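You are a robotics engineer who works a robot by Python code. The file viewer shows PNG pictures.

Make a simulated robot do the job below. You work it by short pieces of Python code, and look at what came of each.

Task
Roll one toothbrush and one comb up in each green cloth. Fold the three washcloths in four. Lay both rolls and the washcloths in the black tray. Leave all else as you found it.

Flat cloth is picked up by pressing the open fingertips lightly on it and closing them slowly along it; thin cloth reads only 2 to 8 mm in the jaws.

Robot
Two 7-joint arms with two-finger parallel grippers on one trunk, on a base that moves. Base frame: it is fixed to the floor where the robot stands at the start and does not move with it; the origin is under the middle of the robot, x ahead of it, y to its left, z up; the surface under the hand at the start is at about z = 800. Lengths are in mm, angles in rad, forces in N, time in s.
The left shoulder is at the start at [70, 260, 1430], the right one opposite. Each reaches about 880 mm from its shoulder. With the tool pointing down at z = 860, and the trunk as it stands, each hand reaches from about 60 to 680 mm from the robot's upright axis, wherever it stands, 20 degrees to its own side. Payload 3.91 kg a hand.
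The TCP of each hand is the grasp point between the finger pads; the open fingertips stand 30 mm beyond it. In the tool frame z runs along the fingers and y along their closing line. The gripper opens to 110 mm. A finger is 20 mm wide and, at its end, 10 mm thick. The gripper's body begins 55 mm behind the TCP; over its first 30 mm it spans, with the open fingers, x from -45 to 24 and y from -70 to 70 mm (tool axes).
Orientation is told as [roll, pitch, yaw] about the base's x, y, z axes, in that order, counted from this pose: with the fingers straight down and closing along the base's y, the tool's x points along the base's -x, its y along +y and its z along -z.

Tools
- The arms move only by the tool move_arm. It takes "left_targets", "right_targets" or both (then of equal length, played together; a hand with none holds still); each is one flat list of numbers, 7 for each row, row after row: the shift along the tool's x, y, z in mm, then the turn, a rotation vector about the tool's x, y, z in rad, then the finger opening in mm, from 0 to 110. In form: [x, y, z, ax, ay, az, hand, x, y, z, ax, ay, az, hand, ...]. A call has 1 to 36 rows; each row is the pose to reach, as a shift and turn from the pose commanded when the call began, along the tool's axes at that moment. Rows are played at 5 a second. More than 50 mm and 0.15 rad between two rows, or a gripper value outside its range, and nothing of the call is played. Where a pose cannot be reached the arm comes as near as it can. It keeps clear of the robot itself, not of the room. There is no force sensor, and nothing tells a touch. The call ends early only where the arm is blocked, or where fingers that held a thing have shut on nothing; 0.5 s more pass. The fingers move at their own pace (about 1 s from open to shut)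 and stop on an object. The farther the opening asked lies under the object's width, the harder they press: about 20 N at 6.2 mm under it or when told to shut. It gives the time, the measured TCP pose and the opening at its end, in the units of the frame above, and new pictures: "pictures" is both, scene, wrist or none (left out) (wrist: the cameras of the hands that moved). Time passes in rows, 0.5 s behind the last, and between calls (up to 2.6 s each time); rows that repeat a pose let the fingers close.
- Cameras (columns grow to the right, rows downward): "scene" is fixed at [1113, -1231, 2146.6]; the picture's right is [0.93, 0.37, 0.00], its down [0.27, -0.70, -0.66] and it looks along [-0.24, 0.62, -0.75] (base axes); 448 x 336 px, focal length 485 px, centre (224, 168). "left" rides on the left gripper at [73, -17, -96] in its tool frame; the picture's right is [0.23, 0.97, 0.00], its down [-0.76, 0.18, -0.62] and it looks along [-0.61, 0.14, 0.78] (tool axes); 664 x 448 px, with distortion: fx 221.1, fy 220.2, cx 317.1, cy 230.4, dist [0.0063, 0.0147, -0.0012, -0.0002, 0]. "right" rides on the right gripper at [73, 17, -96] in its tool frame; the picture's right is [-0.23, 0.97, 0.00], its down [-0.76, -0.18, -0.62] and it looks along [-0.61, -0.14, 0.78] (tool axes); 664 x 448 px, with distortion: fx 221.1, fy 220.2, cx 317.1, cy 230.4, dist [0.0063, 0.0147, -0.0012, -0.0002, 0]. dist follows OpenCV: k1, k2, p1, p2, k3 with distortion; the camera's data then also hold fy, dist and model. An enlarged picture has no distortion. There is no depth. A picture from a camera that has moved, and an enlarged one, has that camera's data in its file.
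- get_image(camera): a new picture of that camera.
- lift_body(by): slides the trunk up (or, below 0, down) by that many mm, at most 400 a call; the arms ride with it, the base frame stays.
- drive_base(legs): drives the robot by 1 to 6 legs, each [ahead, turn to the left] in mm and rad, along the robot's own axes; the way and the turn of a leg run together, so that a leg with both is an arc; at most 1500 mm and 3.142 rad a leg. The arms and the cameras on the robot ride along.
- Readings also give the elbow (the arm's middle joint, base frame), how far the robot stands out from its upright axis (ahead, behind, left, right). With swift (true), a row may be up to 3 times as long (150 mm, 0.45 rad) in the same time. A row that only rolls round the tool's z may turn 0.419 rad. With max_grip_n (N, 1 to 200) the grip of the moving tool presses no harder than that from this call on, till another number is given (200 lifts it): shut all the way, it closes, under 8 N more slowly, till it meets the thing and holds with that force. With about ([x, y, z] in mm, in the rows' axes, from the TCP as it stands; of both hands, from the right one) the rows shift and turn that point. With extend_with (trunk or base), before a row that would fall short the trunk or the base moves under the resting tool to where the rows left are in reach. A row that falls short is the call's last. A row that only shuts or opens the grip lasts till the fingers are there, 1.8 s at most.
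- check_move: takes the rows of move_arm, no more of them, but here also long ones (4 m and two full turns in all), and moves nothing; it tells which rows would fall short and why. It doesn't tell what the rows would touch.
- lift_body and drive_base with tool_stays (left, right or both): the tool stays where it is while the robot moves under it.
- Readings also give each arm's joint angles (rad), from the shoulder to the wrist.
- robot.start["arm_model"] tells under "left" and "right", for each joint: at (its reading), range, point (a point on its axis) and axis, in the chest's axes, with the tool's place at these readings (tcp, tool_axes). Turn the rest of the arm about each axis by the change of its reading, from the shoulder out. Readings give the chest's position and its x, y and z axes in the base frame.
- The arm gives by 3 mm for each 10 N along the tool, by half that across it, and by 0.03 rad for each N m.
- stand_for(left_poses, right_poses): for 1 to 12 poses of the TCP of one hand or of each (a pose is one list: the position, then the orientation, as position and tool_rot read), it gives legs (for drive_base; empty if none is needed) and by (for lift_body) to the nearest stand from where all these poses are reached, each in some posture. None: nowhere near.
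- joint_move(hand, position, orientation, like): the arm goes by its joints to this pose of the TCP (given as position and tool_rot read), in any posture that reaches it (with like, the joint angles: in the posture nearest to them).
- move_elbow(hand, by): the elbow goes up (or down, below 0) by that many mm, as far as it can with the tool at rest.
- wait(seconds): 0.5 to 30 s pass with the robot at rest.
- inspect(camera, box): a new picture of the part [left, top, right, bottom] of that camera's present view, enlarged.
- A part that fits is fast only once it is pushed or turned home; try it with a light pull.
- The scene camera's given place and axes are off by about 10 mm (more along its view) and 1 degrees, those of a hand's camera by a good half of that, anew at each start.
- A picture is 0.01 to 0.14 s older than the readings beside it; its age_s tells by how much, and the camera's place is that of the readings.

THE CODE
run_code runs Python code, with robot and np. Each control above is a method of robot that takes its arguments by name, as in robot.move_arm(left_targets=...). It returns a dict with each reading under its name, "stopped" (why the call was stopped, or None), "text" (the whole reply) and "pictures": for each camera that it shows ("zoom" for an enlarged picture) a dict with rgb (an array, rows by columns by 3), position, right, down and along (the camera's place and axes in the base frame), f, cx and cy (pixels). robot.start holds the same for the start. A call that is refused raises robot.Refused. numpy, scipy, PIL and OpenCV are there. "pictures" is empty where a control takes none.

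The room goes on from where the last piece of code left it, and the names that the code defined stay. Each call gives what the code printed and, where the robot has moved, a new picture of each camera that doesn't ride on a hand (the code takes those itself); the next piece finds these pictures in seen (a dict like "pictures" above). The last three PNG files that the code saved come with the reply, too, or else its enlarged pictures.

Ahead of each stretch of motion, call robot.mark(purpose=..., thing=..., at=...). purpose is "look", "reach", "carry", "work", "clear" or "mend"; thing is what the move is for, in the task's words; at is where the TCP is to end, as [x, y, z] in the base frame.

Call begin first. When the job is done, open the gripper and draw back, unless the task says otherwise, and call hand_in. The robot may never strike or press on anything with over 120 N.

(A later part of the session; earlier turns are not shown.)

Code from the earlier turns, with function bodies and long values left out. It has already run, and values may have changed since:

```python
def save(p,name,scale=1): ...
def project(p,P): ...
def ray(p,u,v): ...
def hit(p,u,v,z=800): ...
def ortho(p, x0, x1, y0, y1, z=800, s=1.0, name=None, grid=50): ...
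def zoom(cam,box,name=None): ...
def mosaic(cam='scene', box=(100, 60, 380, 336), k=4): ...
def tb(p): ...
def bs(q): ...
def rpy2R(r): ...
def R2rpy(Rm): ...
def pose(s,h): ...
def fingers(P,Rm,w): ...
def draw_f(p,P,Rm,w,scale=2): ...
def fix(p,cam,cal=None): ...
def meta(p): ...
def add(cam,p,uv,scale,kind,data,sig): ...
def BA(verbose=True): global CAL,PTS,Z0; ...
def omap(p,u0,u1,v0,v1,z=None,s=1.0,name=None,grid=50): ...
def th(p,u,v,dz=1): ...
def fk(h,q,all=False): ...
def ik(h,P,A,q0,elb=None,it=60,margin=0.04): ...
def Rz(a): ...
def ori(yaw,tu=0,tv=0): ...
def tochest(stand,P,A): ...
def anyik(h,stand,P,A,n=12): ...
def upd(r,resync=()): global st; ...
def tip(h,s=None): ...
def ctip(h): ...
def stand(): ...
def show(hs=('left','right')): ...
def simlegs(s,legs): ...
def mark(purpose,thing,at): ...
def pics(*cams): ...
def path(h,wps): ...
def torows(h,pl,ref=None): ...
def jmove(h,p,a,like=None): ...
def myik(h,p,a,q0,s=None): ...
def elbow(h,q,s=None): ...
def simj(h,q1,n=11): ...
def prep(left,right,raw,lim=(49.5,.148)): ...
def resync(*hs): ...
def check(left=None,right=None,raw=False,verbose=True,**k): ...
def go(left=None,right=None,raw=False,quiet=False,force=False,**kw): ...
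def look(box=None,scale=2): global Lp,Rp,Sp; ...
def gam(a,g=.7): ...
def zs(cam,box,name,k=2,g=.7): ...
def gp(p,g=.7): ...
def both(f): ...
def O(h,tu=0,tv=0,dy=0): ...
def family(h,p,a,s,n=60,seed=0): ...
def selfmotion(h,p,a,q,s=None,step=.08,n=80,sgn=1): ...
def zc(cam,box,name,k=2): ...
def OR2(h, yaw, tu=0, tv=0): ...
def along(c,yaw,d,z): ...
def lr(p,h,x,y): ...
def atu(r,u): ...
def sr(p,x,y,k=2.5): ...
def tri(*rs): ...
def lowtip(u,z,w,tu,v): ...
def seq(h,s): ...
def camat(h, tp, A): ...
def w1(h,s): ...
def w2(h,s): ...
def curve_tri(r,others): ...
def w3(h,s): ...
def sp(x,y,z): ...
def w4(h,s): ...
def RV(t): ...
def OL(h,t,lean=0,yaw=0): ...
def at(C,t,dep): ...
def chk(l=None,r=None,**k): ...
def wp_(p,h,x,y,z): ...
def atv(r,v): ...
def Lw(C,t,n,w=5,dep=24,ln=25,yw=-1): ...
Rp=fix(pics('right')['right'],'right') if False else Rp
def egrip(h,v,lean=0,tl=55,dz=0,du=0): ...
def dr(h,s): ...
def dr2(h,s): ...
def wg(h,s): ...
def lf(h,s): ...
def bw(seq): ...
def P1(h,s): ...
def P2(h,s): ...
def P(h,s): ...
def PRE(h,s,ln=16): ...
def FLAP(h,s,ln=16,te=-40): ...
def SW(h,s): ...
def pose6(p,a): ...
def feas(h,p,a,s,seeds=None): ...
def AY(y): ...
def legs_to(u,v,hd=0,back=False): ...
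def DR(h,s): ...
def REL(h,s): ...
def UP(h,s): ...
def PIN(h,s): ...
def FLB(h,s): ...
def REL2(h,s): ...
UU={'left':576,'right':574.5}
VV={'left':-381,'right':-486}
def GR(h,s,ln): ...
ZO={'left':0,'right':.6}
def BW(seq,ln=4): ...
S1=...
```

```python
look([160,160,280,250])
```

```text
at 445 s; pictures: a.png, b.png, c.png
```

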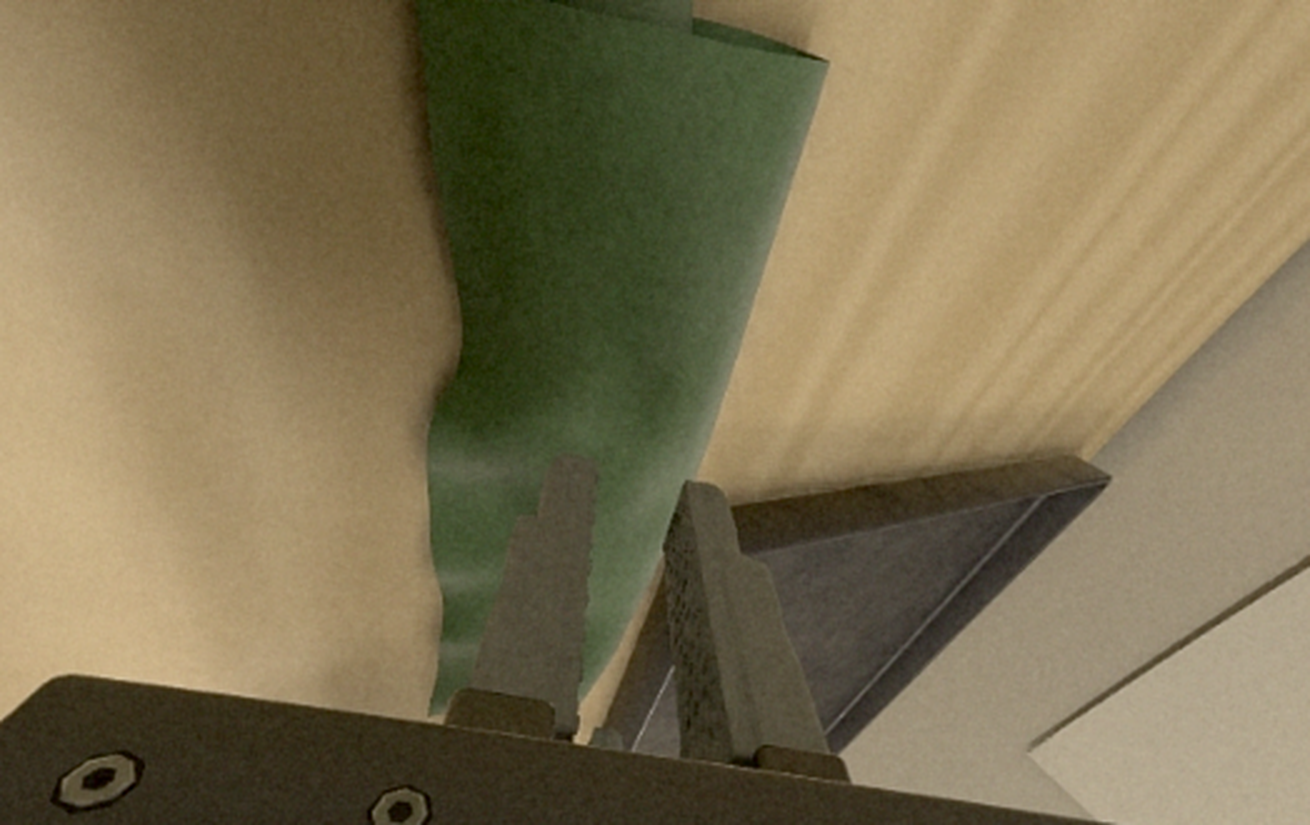

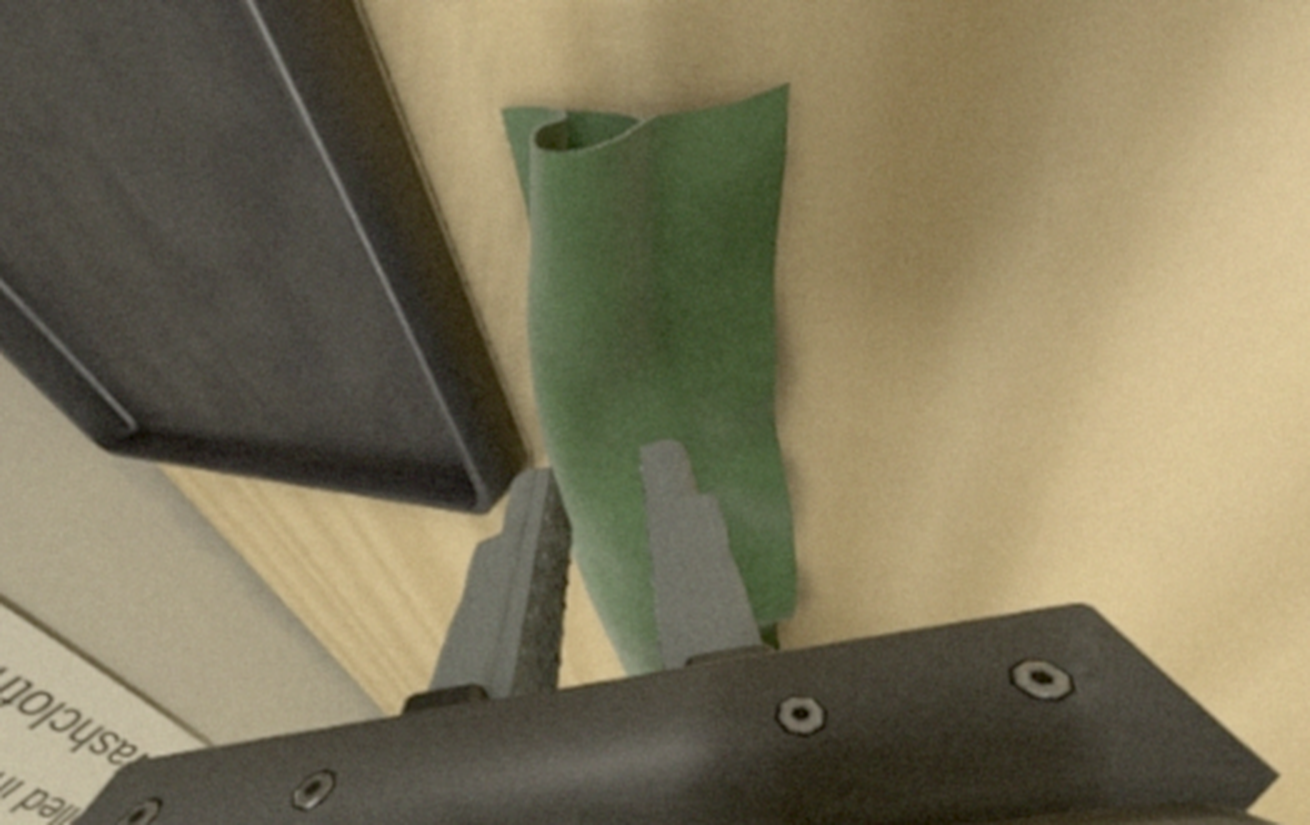

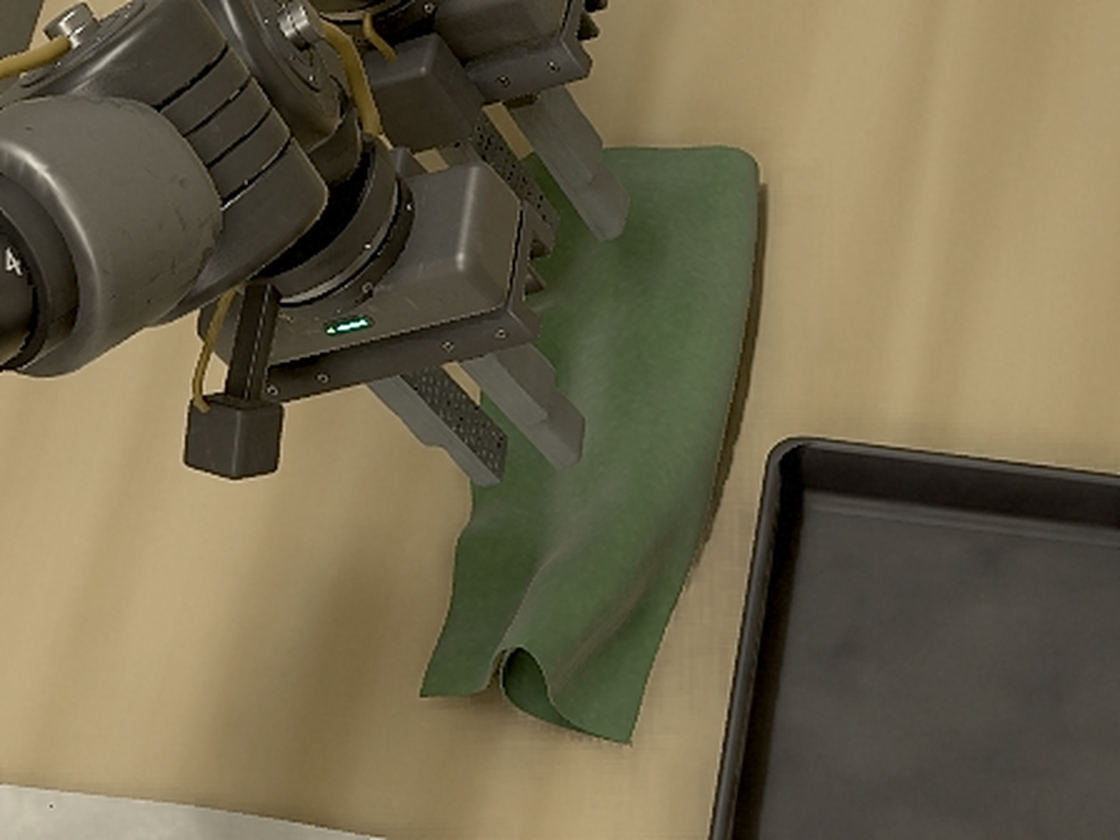

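```python
print('R front corner',tri(lr(Rp,'right',502,108),sr(Sp,630,742)),'R tail corner',tri(lr(Rp,'right',789,85),sr(Sp,420,695)))
print('R loop top',tri(lr(Rp,'right',560,152),sr(Sp,522,648)),'loop rear',sp(500,685,806))
print('front',[sp(*p,803) for p in [(655,660),(690,570)]],[sp(*p,812) for p in [(715,480),(742,340),(757,200)]])
print('L front',tri(lr(Lp,'left',828,63),sr(Sp,750,155)),'L A edge',wp_(Lp,'left',692,20,803),'tail',[wp_(Lp,'left',*p,801) for p in [(416,5),(440,200),(460,330),(428,470)]])
print('tray',sp(705,838,830),sp(765,480,830),wp_(Rp,'right',520,440,800),wp_(Rp,'right',380,100,800))
a=zs('left',[230,0,430,70],'a.png',1.8,.55); zs('right',[255,20,400,100],'b.png',1.8,.55); zs('scene',[200,215,240,245],'c.png',2.4,.55);
```

```text
R front corner (array([ 718.4, -560.9,  800.4]), [0.6, 0.6]) R tail corner (array([ 641.6, -550.4,  798.6]), [0.1, 0.1])
R loop top (array([ 678.5, -551.9,  837.3]), [0.4, 0.4]) loop rear [ 670. -547.  806.]
front [array([ 722.9, -526.1,  803. ]), array([ 730.3, -485. ,  803. ])] [array([ 734.8, -449.9,  812. ]), array([ 736.6, -383. ,  812. ]), array([ 734. , -313.3,  812. ])]
L front (array([ 728.7, -294. ,  815.5]), [0.2, 0.2]) L A edge [ 697.5 -294.7  803. ] tail [array([ 639.6, -305.9,  801. ]), array([ 643.7, -335. ,  801. ]), array([ 649.1, -363.5,  801. ]), array([ 640.6, -406.6,  801. ])]
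tray [ 751.5 -614.4  830. ] [ 753.9 -460.6  830. ] [ 758.6 -457.6  800. ] [ 761.1 -570.7  800. ]
at 445 s; pictures: a.png, b.png, c.png
```

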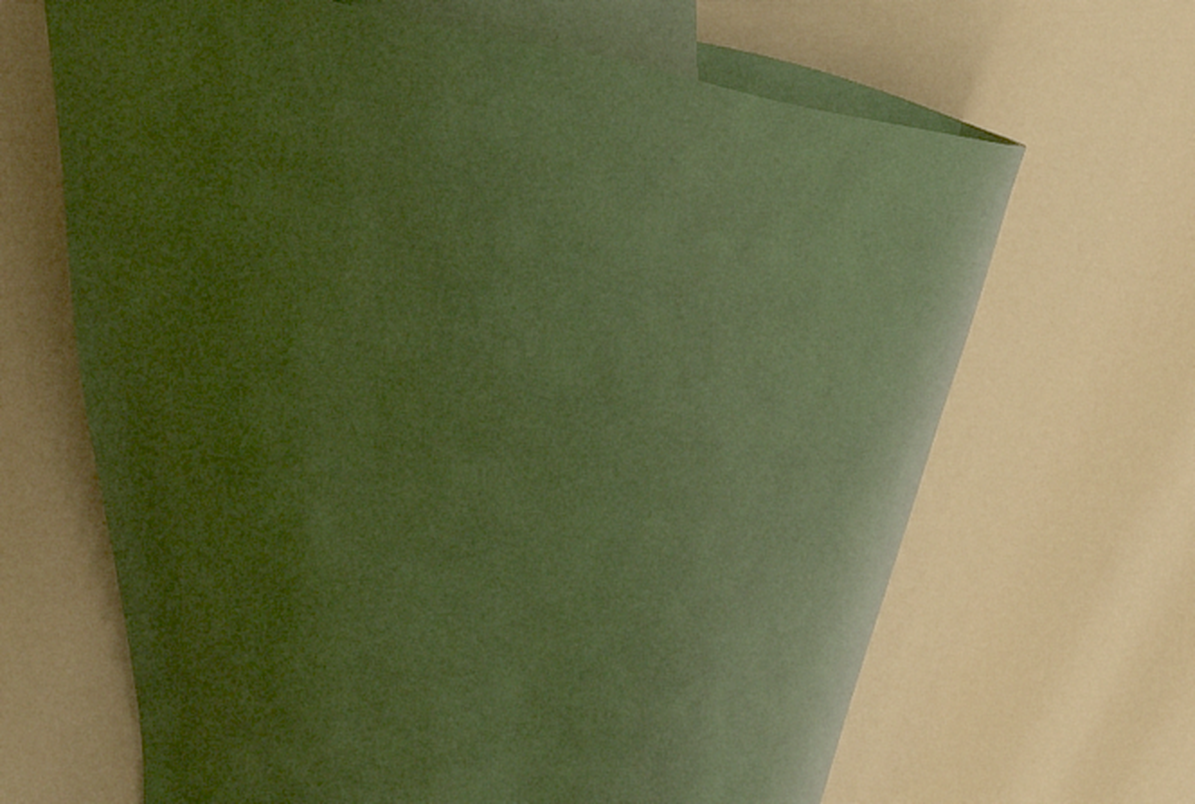

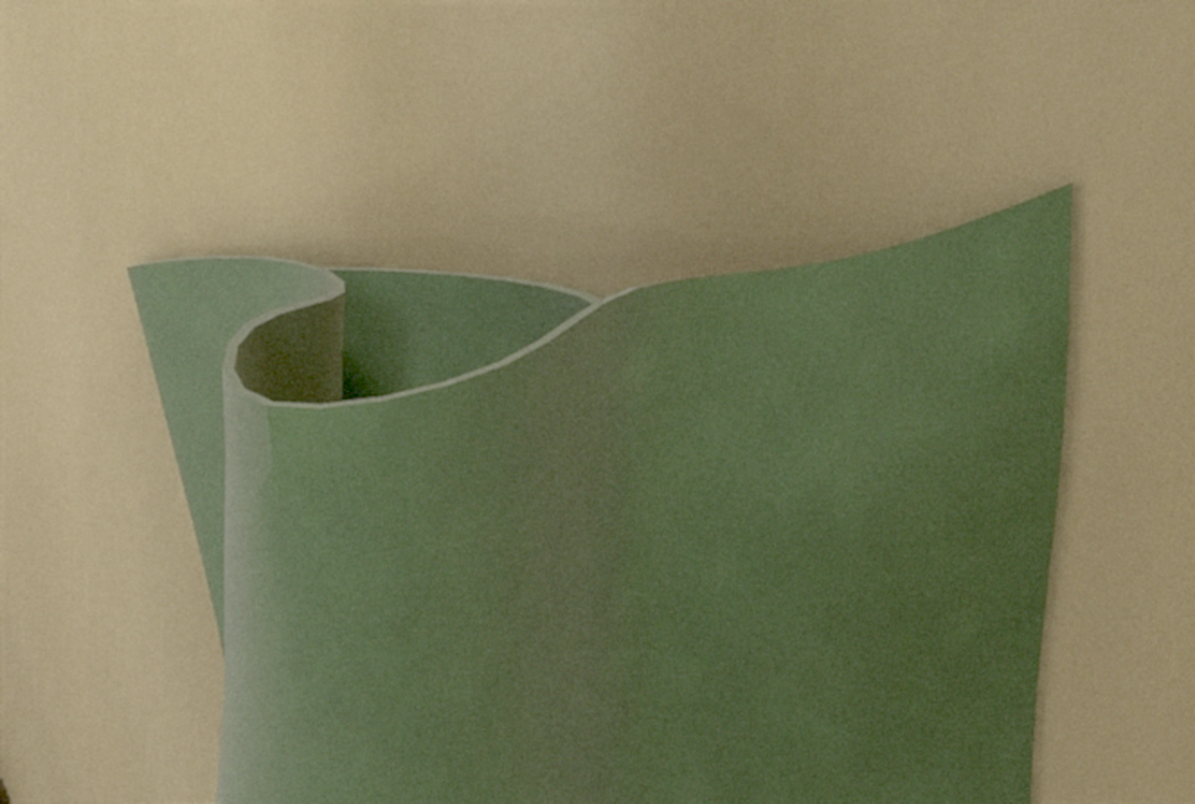

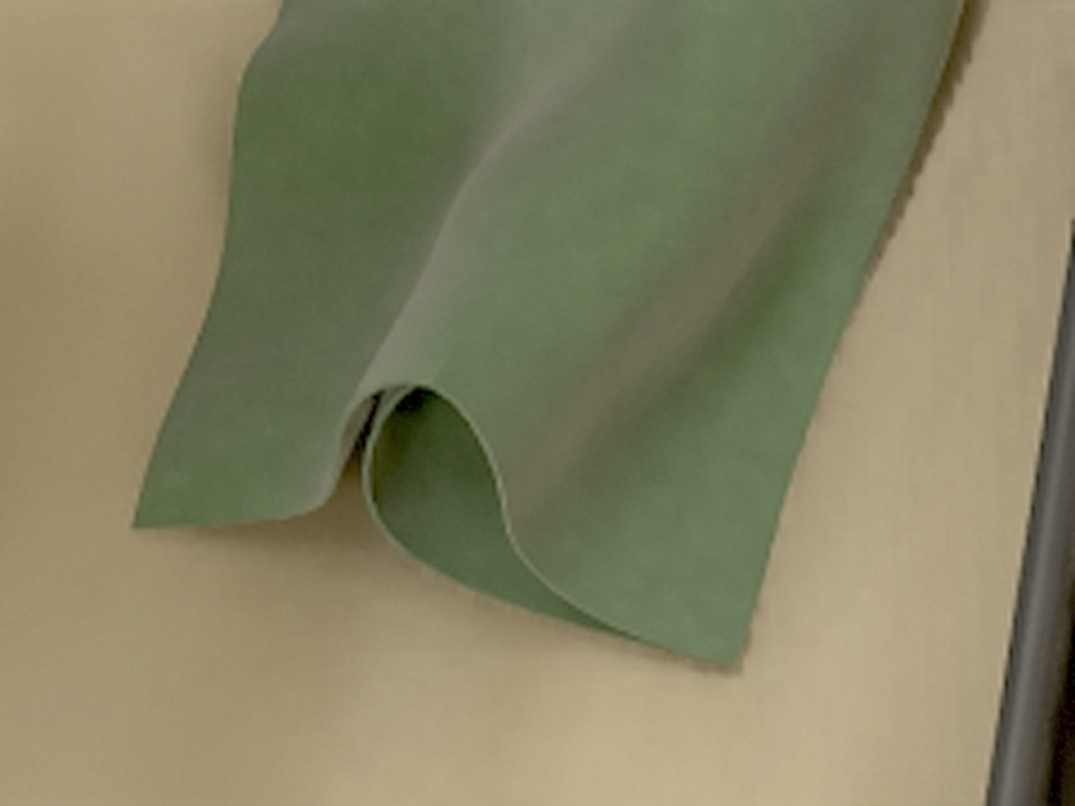

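```python
UU={'left':695,'right':693}; VV={'left':-314,'right':-538}
for t,ln in ((0,8),(2,8),(4,8),(2,0),(0,14)):
    f=lambda h,s:[((UU[h]-3,VV[h],856),OL(h,t+4,ln),80 if h=='left' else 66,4),((UU[h],VV[h],802),OL(h,t,ln),80 if h=='left' else 66,4)]
    print(t,ln,chk(*both(f))[1][:150])
```

```text
0 8 9 rows: every row is in reach
2 8 8 rows: every row is in reach
4 8 8 rows: every row is in reach
2 0 8 rows: every row is in reach
0 14 9 rows: every row is in reach
at 445 s; pictures: scene
```

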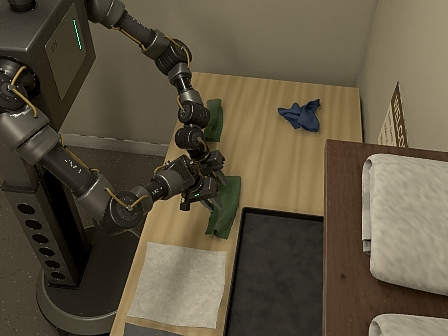

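```python
f=lambda h,s:[((UU[h]-3,VV[h],858),OL(h,6,8),80 if h=='left' else 66,5),((UU[h]-1,VV[h],838),OL(h,2,8),80 if h=='left' else 66,2)]
mark('mend','green cloth roll',(694,-426,802))
go(*both(f))
look([160,160,280,250])
zs('left',[240,70,420,230],'a.png',1.8,.5); zs('right',[220,70,400,230],'b.png',1.8,.5);
```

```text
left tip [ 694.3 -314.1  838.5] err [ 0.3 -0.1  0.5] rot err [-0.  -0.1  0.1] w 79.8 q [ 0.92  0.12 -1.21  0.73 -1.1  -0.47  0.3 ] elb [ 500. -146. 1209.]
right tip [ 691.9 -538.1  838.6] err [-0.1 -0.1  0.6] rot err [-0.1  0.  -0.1] w 66.6 q [ 0.87  0.17 -1.11  0.81 -1.13 -0.56  0.31] elb [ 500. -720. 1197.]
t 447.5 stand [ 127.9 -429.6    1.2 1430.7]
wall s 3.4
at 448 s; pictures: scene, c.png, a.png, b.png
```

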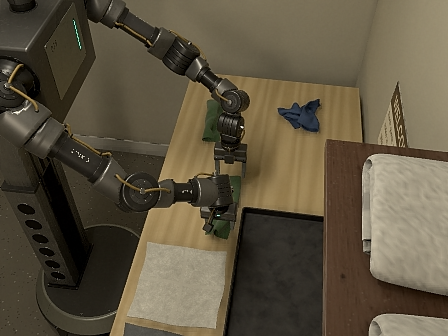

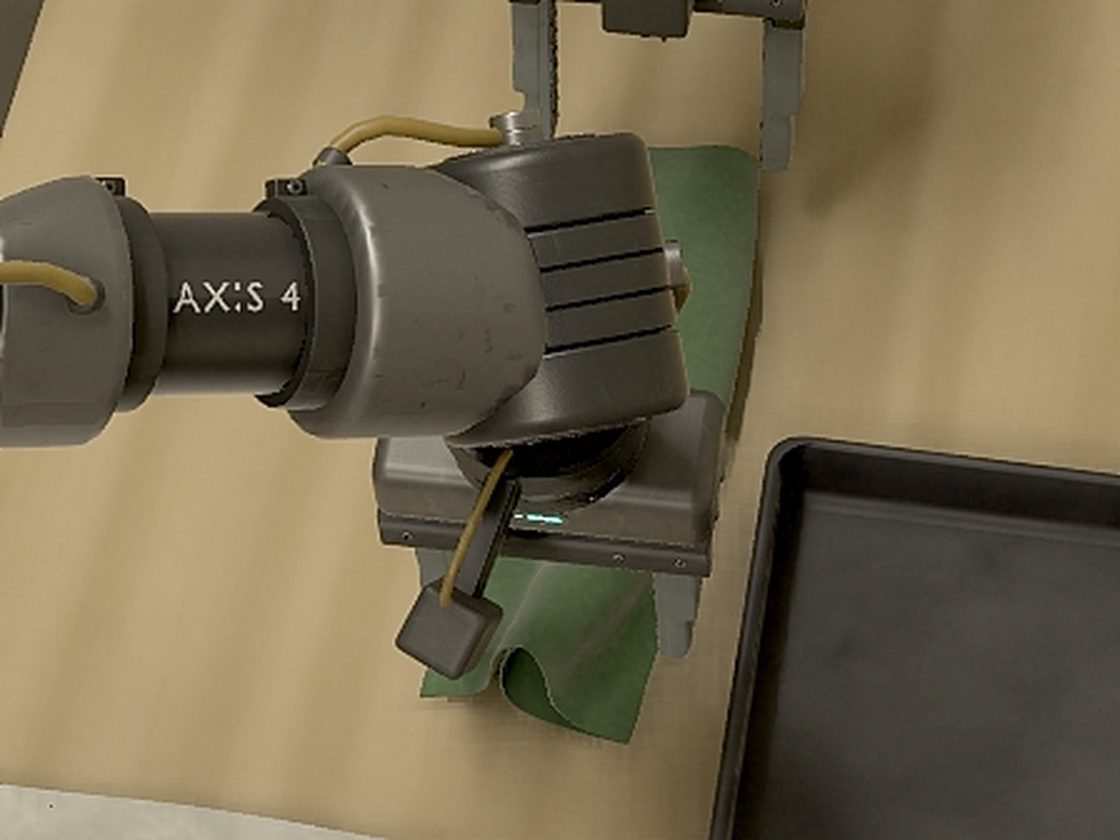

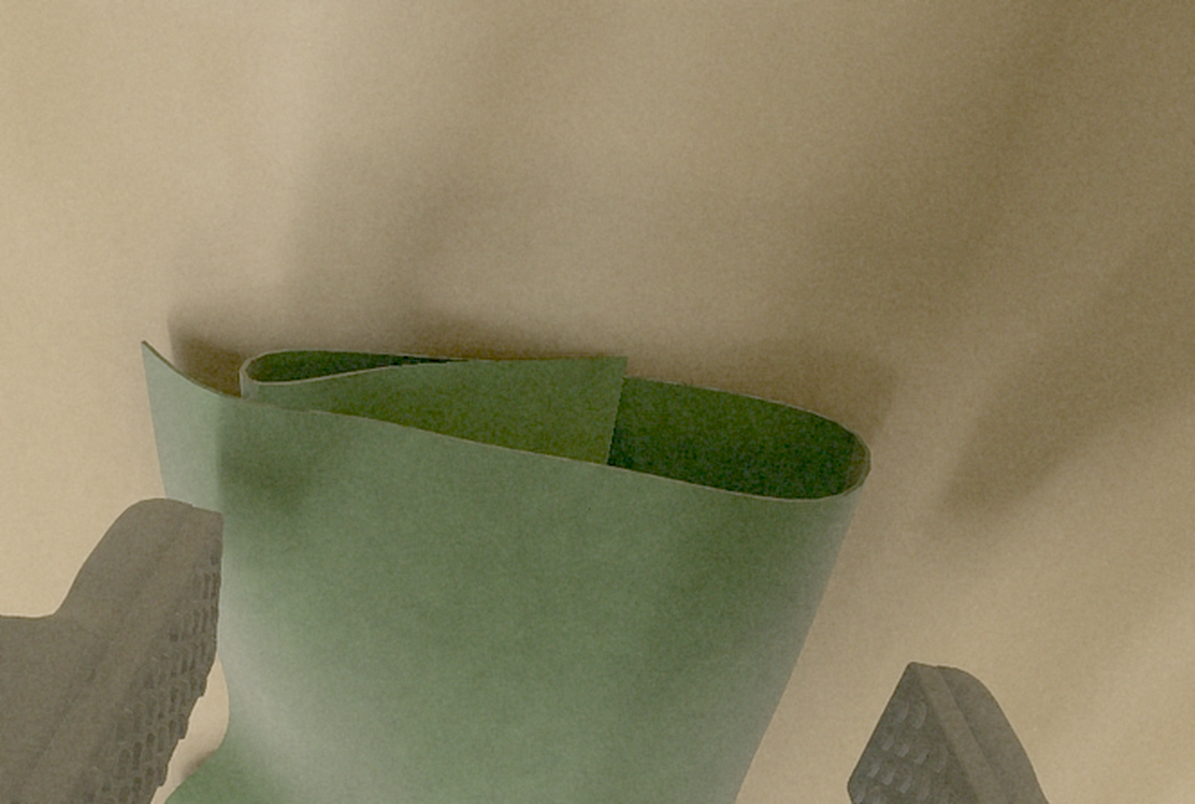

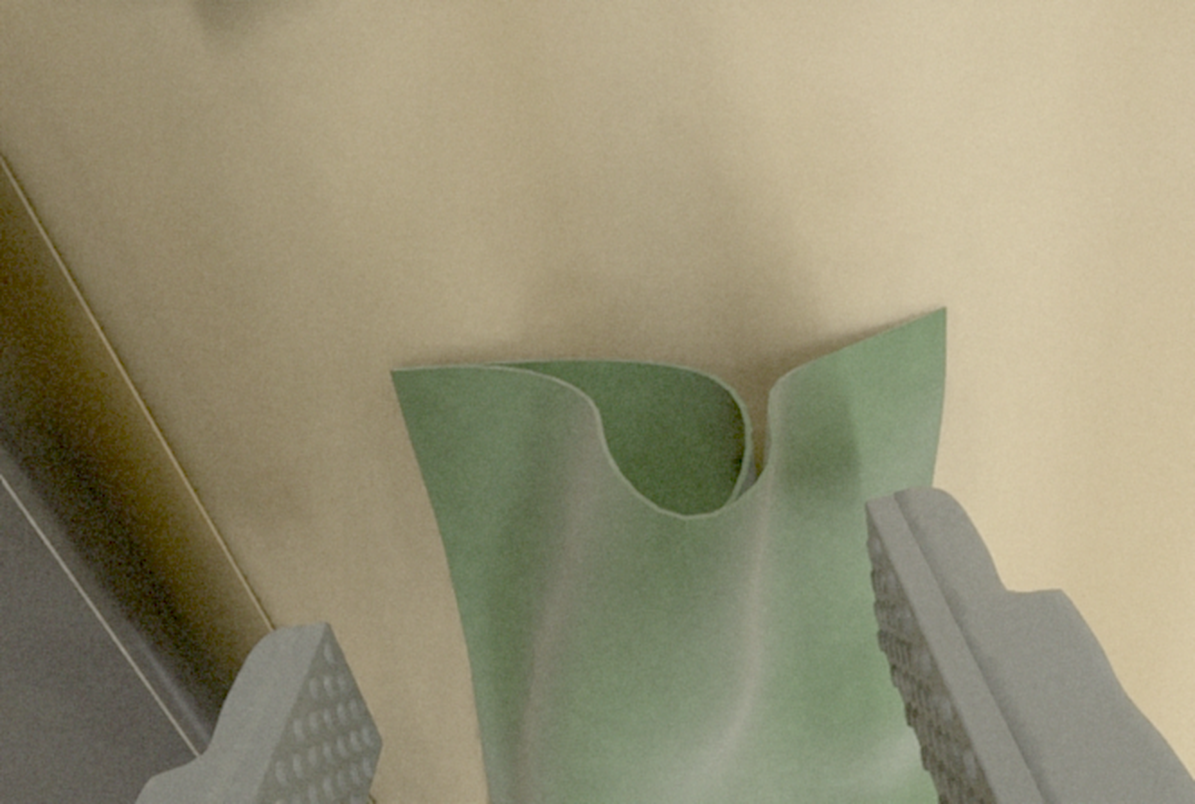

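```python
look([160,160,280,250])
Lz=zs('left',[215,120,435,300],'a.png',1.8,.55); Rz_=zs('right',[215,120,435,300],'b.png',1.8,.55)
def zr(p,h,x,y,k=1.8): q=fix(p,h); return tb(q['position']),tb(ray(q,x/k,y/k))
def zp(p,h,x,y,z,k=1.8): o,d=zr(p,h,x,y,k); return (o+d*(z-o[2])/d[2]).round(1)
```

```text
at 448 s; pictures: c.png, a.png, b.png
```

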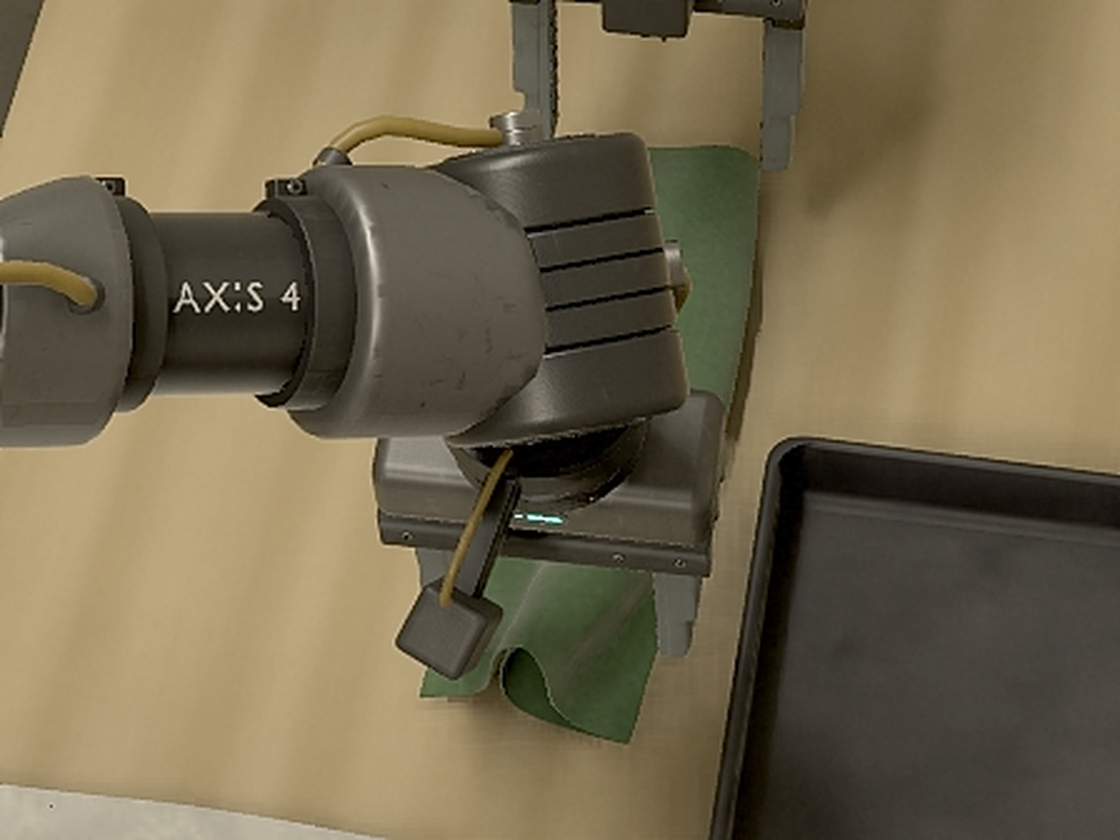

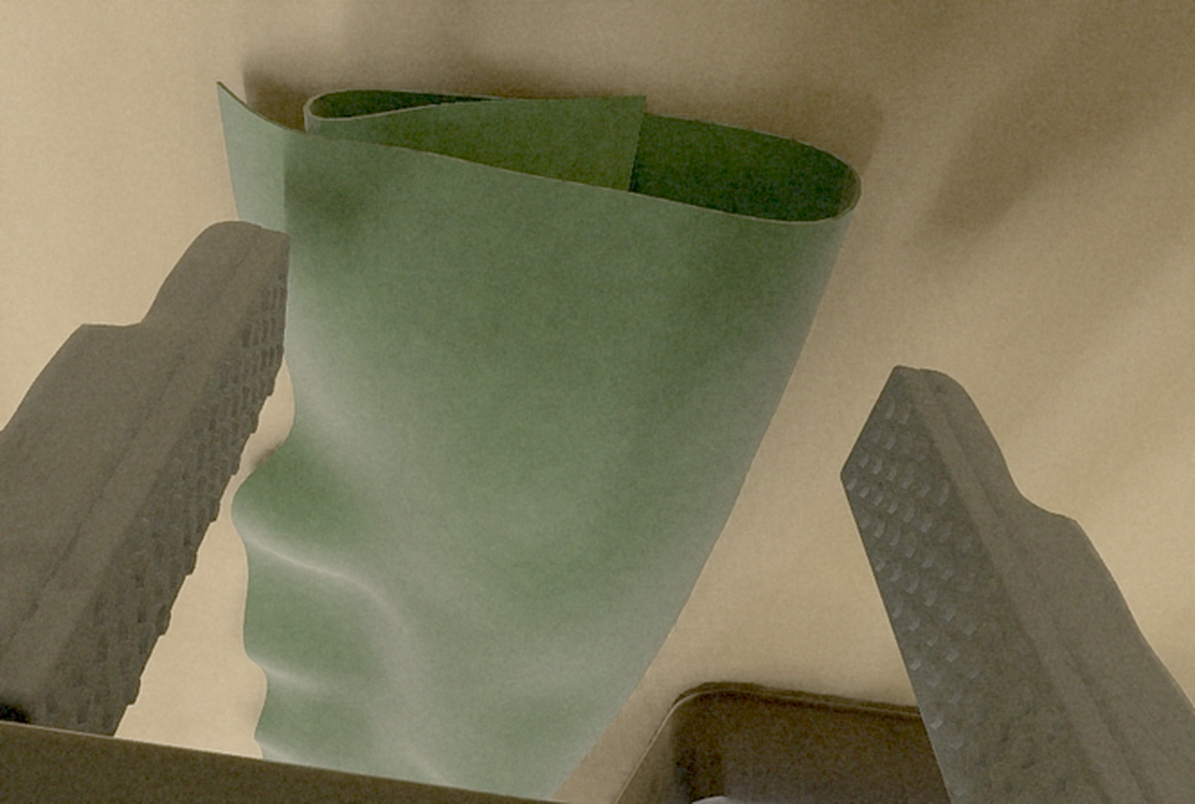

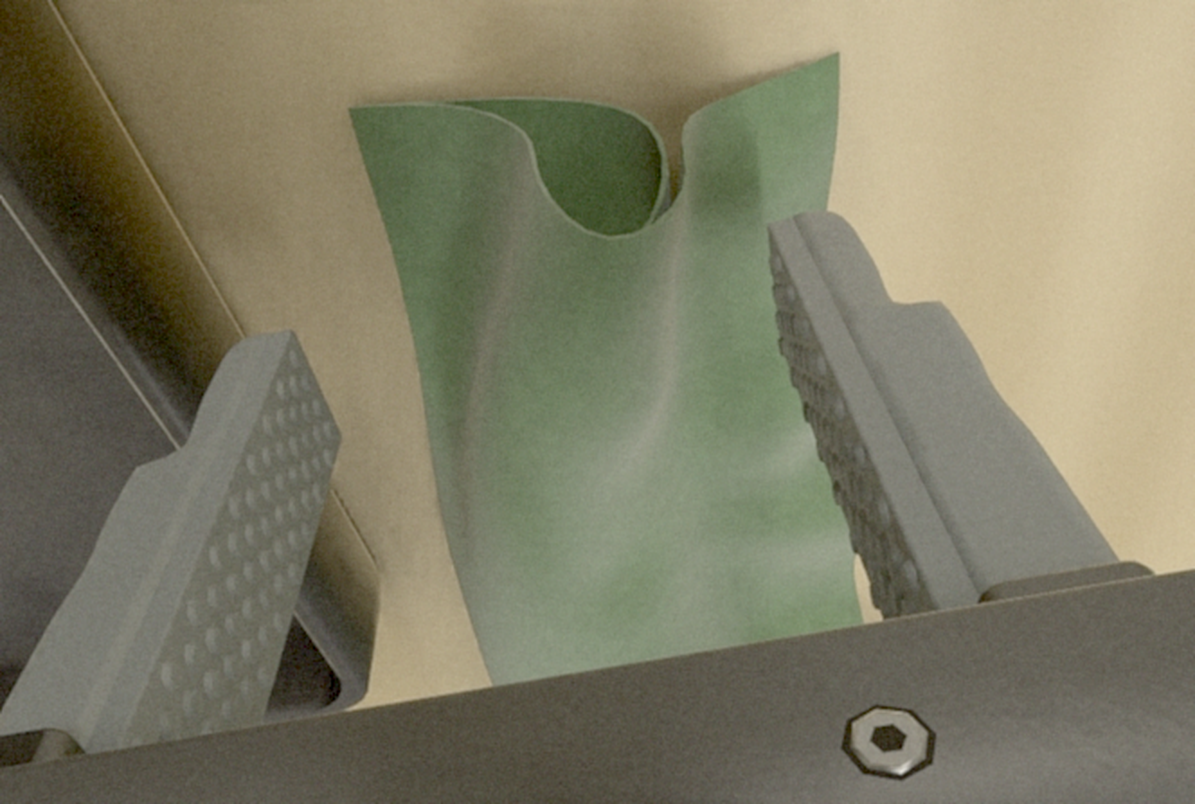

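```python
print('left cam edge',[zp(Lz,'left',*p) for p in [(218,83,812),(294,410,801),(280,445,801),(235,500,808),(246,570,801),(244,640,804),(266,690,801),(255,735,804)]])
print('A fold',zp(Lz,'left',305,112,806),'A corner',zp(Lz,'left',645,97,804),'front',zp(Lz,'left',861,190,813))
print('right cam edge',[zp(Rz_,'right',*p) for p in [(839,53,802),(830,200,801),(855,560,801),(860,615,801)]],'foot',zp(Rz_,'right',690,120,802),zp(Rz_,'right',700,330,802))
```

```text
left cam edge [array([ 639.1, -297.5,  812. ]), array([ 649.1, -365.4,  801. ]), array([ 646.7, -375.5,  801. ]), array([ 639.5, -386. ,  808. ]), array([ 640. , -417.6,  801. ]), array([ 640.1, -441.5,  804. ]), array([ 645. , -468.2,  801. ]), array([ 642.8, -487.3,  804. ])]
A fold [ 649.7 -302.1  806. ] A corner [ 696.9 -289.8  804. ] front [ 729.4 -292.   813. ]
right cam edge [array([ 641.5, -552. ,  802. ]), array([ 643.6, -526.6,  801. ]), array([ 641.2, -427.8,  801. ]), array([ 640.4, -405.1,  801. ])] foot [ 664.9 -546.8  802. ] [ 668.7 -505.4  802. ]
at 448 s; pictures: none, as the robot has not moved
```

```python
UD={'left':641,'right':645}; VD={'left':-388,'right':-508}
def TD(h,s):
    A=OL(h,-2,8); u=UD[h]; v=VD[h]; z=801.2
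    return [((UU[h]-12,VV[h],858),OL(h,1,8),50,2),((u+4,v,848),A,8,3),((u,v,812),A,0,3),((u,v,z),A,0,2),((u-5,v,z),A,0,1),((u-37,v,z),A,0,4)]
print(chk(*both(TD)))
mark('mend','green cloth roll',(606,-448,801))
go(*both(TD),max_grip_n=10)
look([160,160,280,250])
```

```text
(True, '15 rows: every row is in reach')
left tip [ 603.4 -388.4  802.6] err [-0.6 -0.4  1.4] rot err [-0.2 -0.1 -0.1] w 1.8 q [ 0.78  0.05 -1.23  0.88 -1.1  -0.6   0.47] elb [ 467. -172. 1168.]
right tip [ 607.9 -507.4  802.7] err [-0.1  0.6  1.5] rot err [-0.1 -0.3  0.2] w 0.0 q [ 0.72  0.18 -1.12  1.   -1.15 -0.65  0.45] elb [ 463. -723. 1157.]
t 451.0 stand [ 127.3 -429.5    1.2 1430.6]
wall s 14.6
at 451 s; pictures: scene, a.png, b.png, c.png
```

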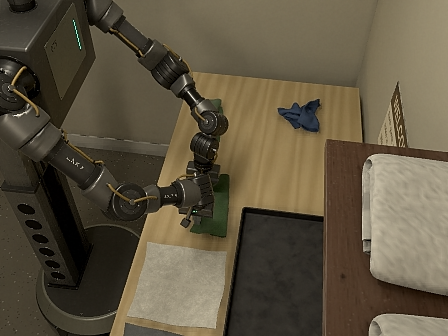

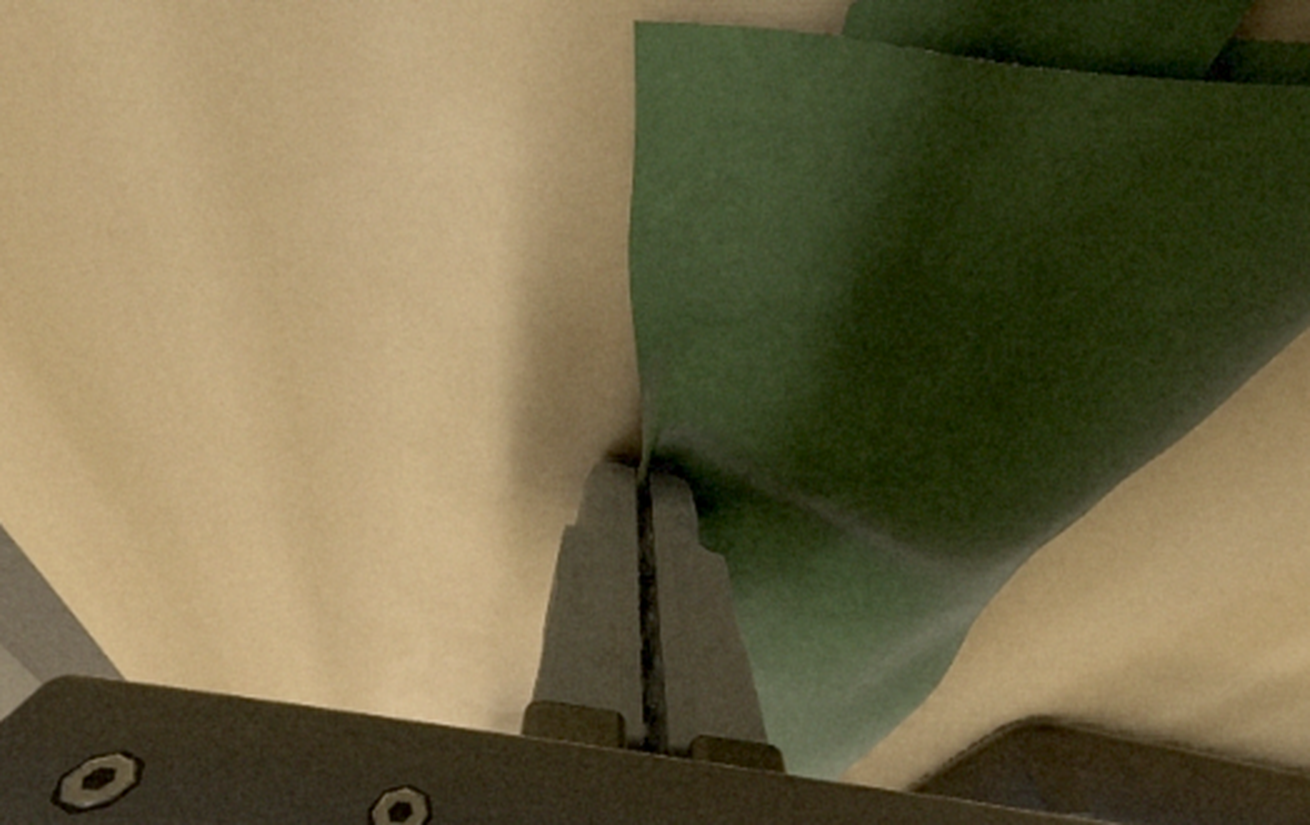

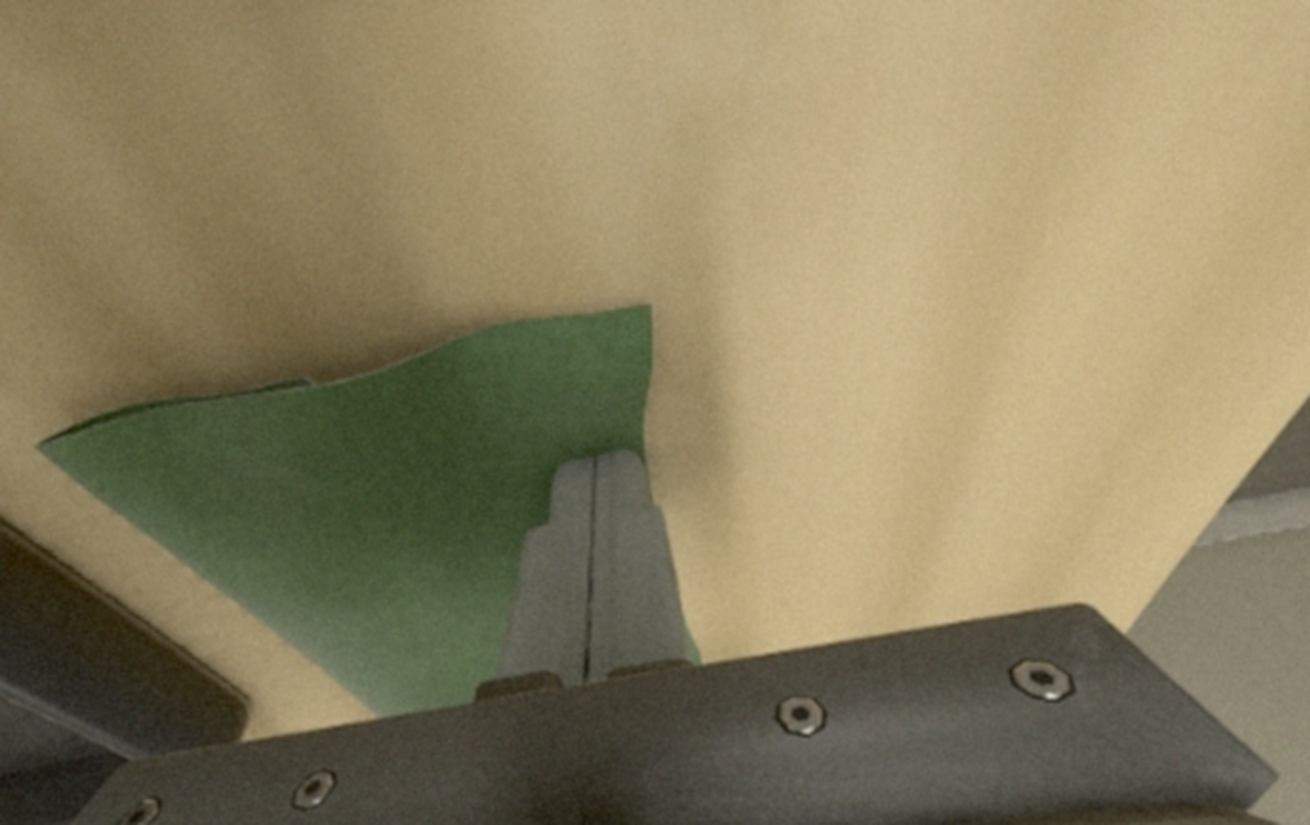

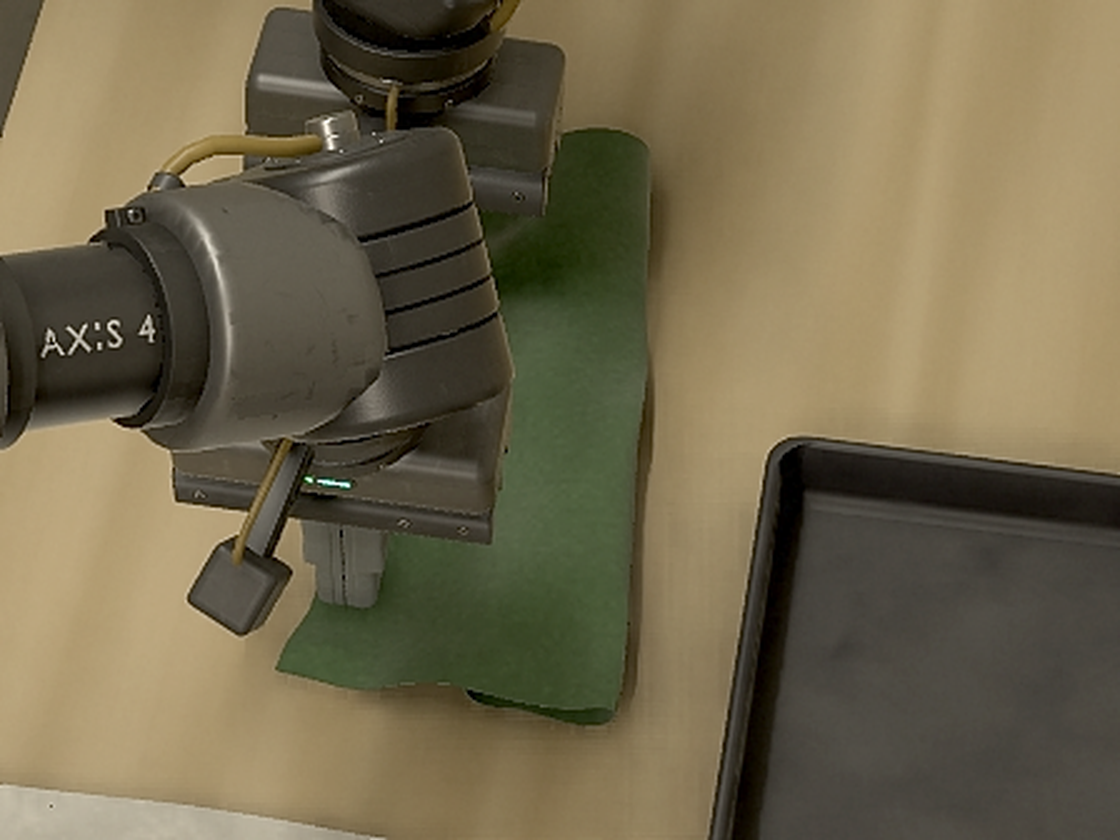

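```python
print('R: tail',wp_(Rp,'right',650,305,802),'Afold',tri(lr(Rp,'right',312,382),sr(Sp,467,696)),'front',tri(lr(Rp,'right',38,445),sr(Sp,614,714)))
print('L: tail',wp_(Lp,'left',636,21,803),'Afold',wp_(Lp,'left',848,20,806),'Aedge',wp_(Lp,'left',1225,45,806),wp_(Lp,'left',1225,45,815))
print('front scene',[sp(*p,813) for p in [(650,160),(648,260),(645,370),(633,520),(627,640)]])
print('front left cam',[wp_(Lp,'left',*p,813) for p in [(1300,325),(1035,550),(965,640),(845,775)]])
zs('left',[380,0,600,140],'a.png',1.8,.5); zs('scene',[200,220,235,246],'c.png',2.4,.5); zs('right',[70,110,260,240],'b.png',1.8,.5);
```

```text
R: tail [ 588.3 -548.3  802. ] Afold (array([ 659.1, -552. ,  804.7]), [0.4, 0.4]) front (array([ 712.5, -556. ,  811.9]), [0.9, 0.9])
L: tail [ 584.1 -307.5  803. ] Afold [ 610.2 -301.7  806. ] Aedge [ 655.2 -295.6  806. ] [ 649.3 -296.4  815. ]
front scene [array([ 690.2, -300. ,  813. ]), array([ 696.3, -350.4,  813. ]), array([ 702.4, -403.6,  813. ]), array([ 707.5, -473.1,  813. ]), array([ 712.6, -525.9,  813. ])]
front left cam [array([ 689.7, -318.2,  813. ]), array([ 688.6, -366.4,  813. ]), array([ 695.1, -397.8,  813. ]), array([ 706.3, -478.8,  813. ])]
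at 451 s; pictures: a.png, c.png, b.png
```

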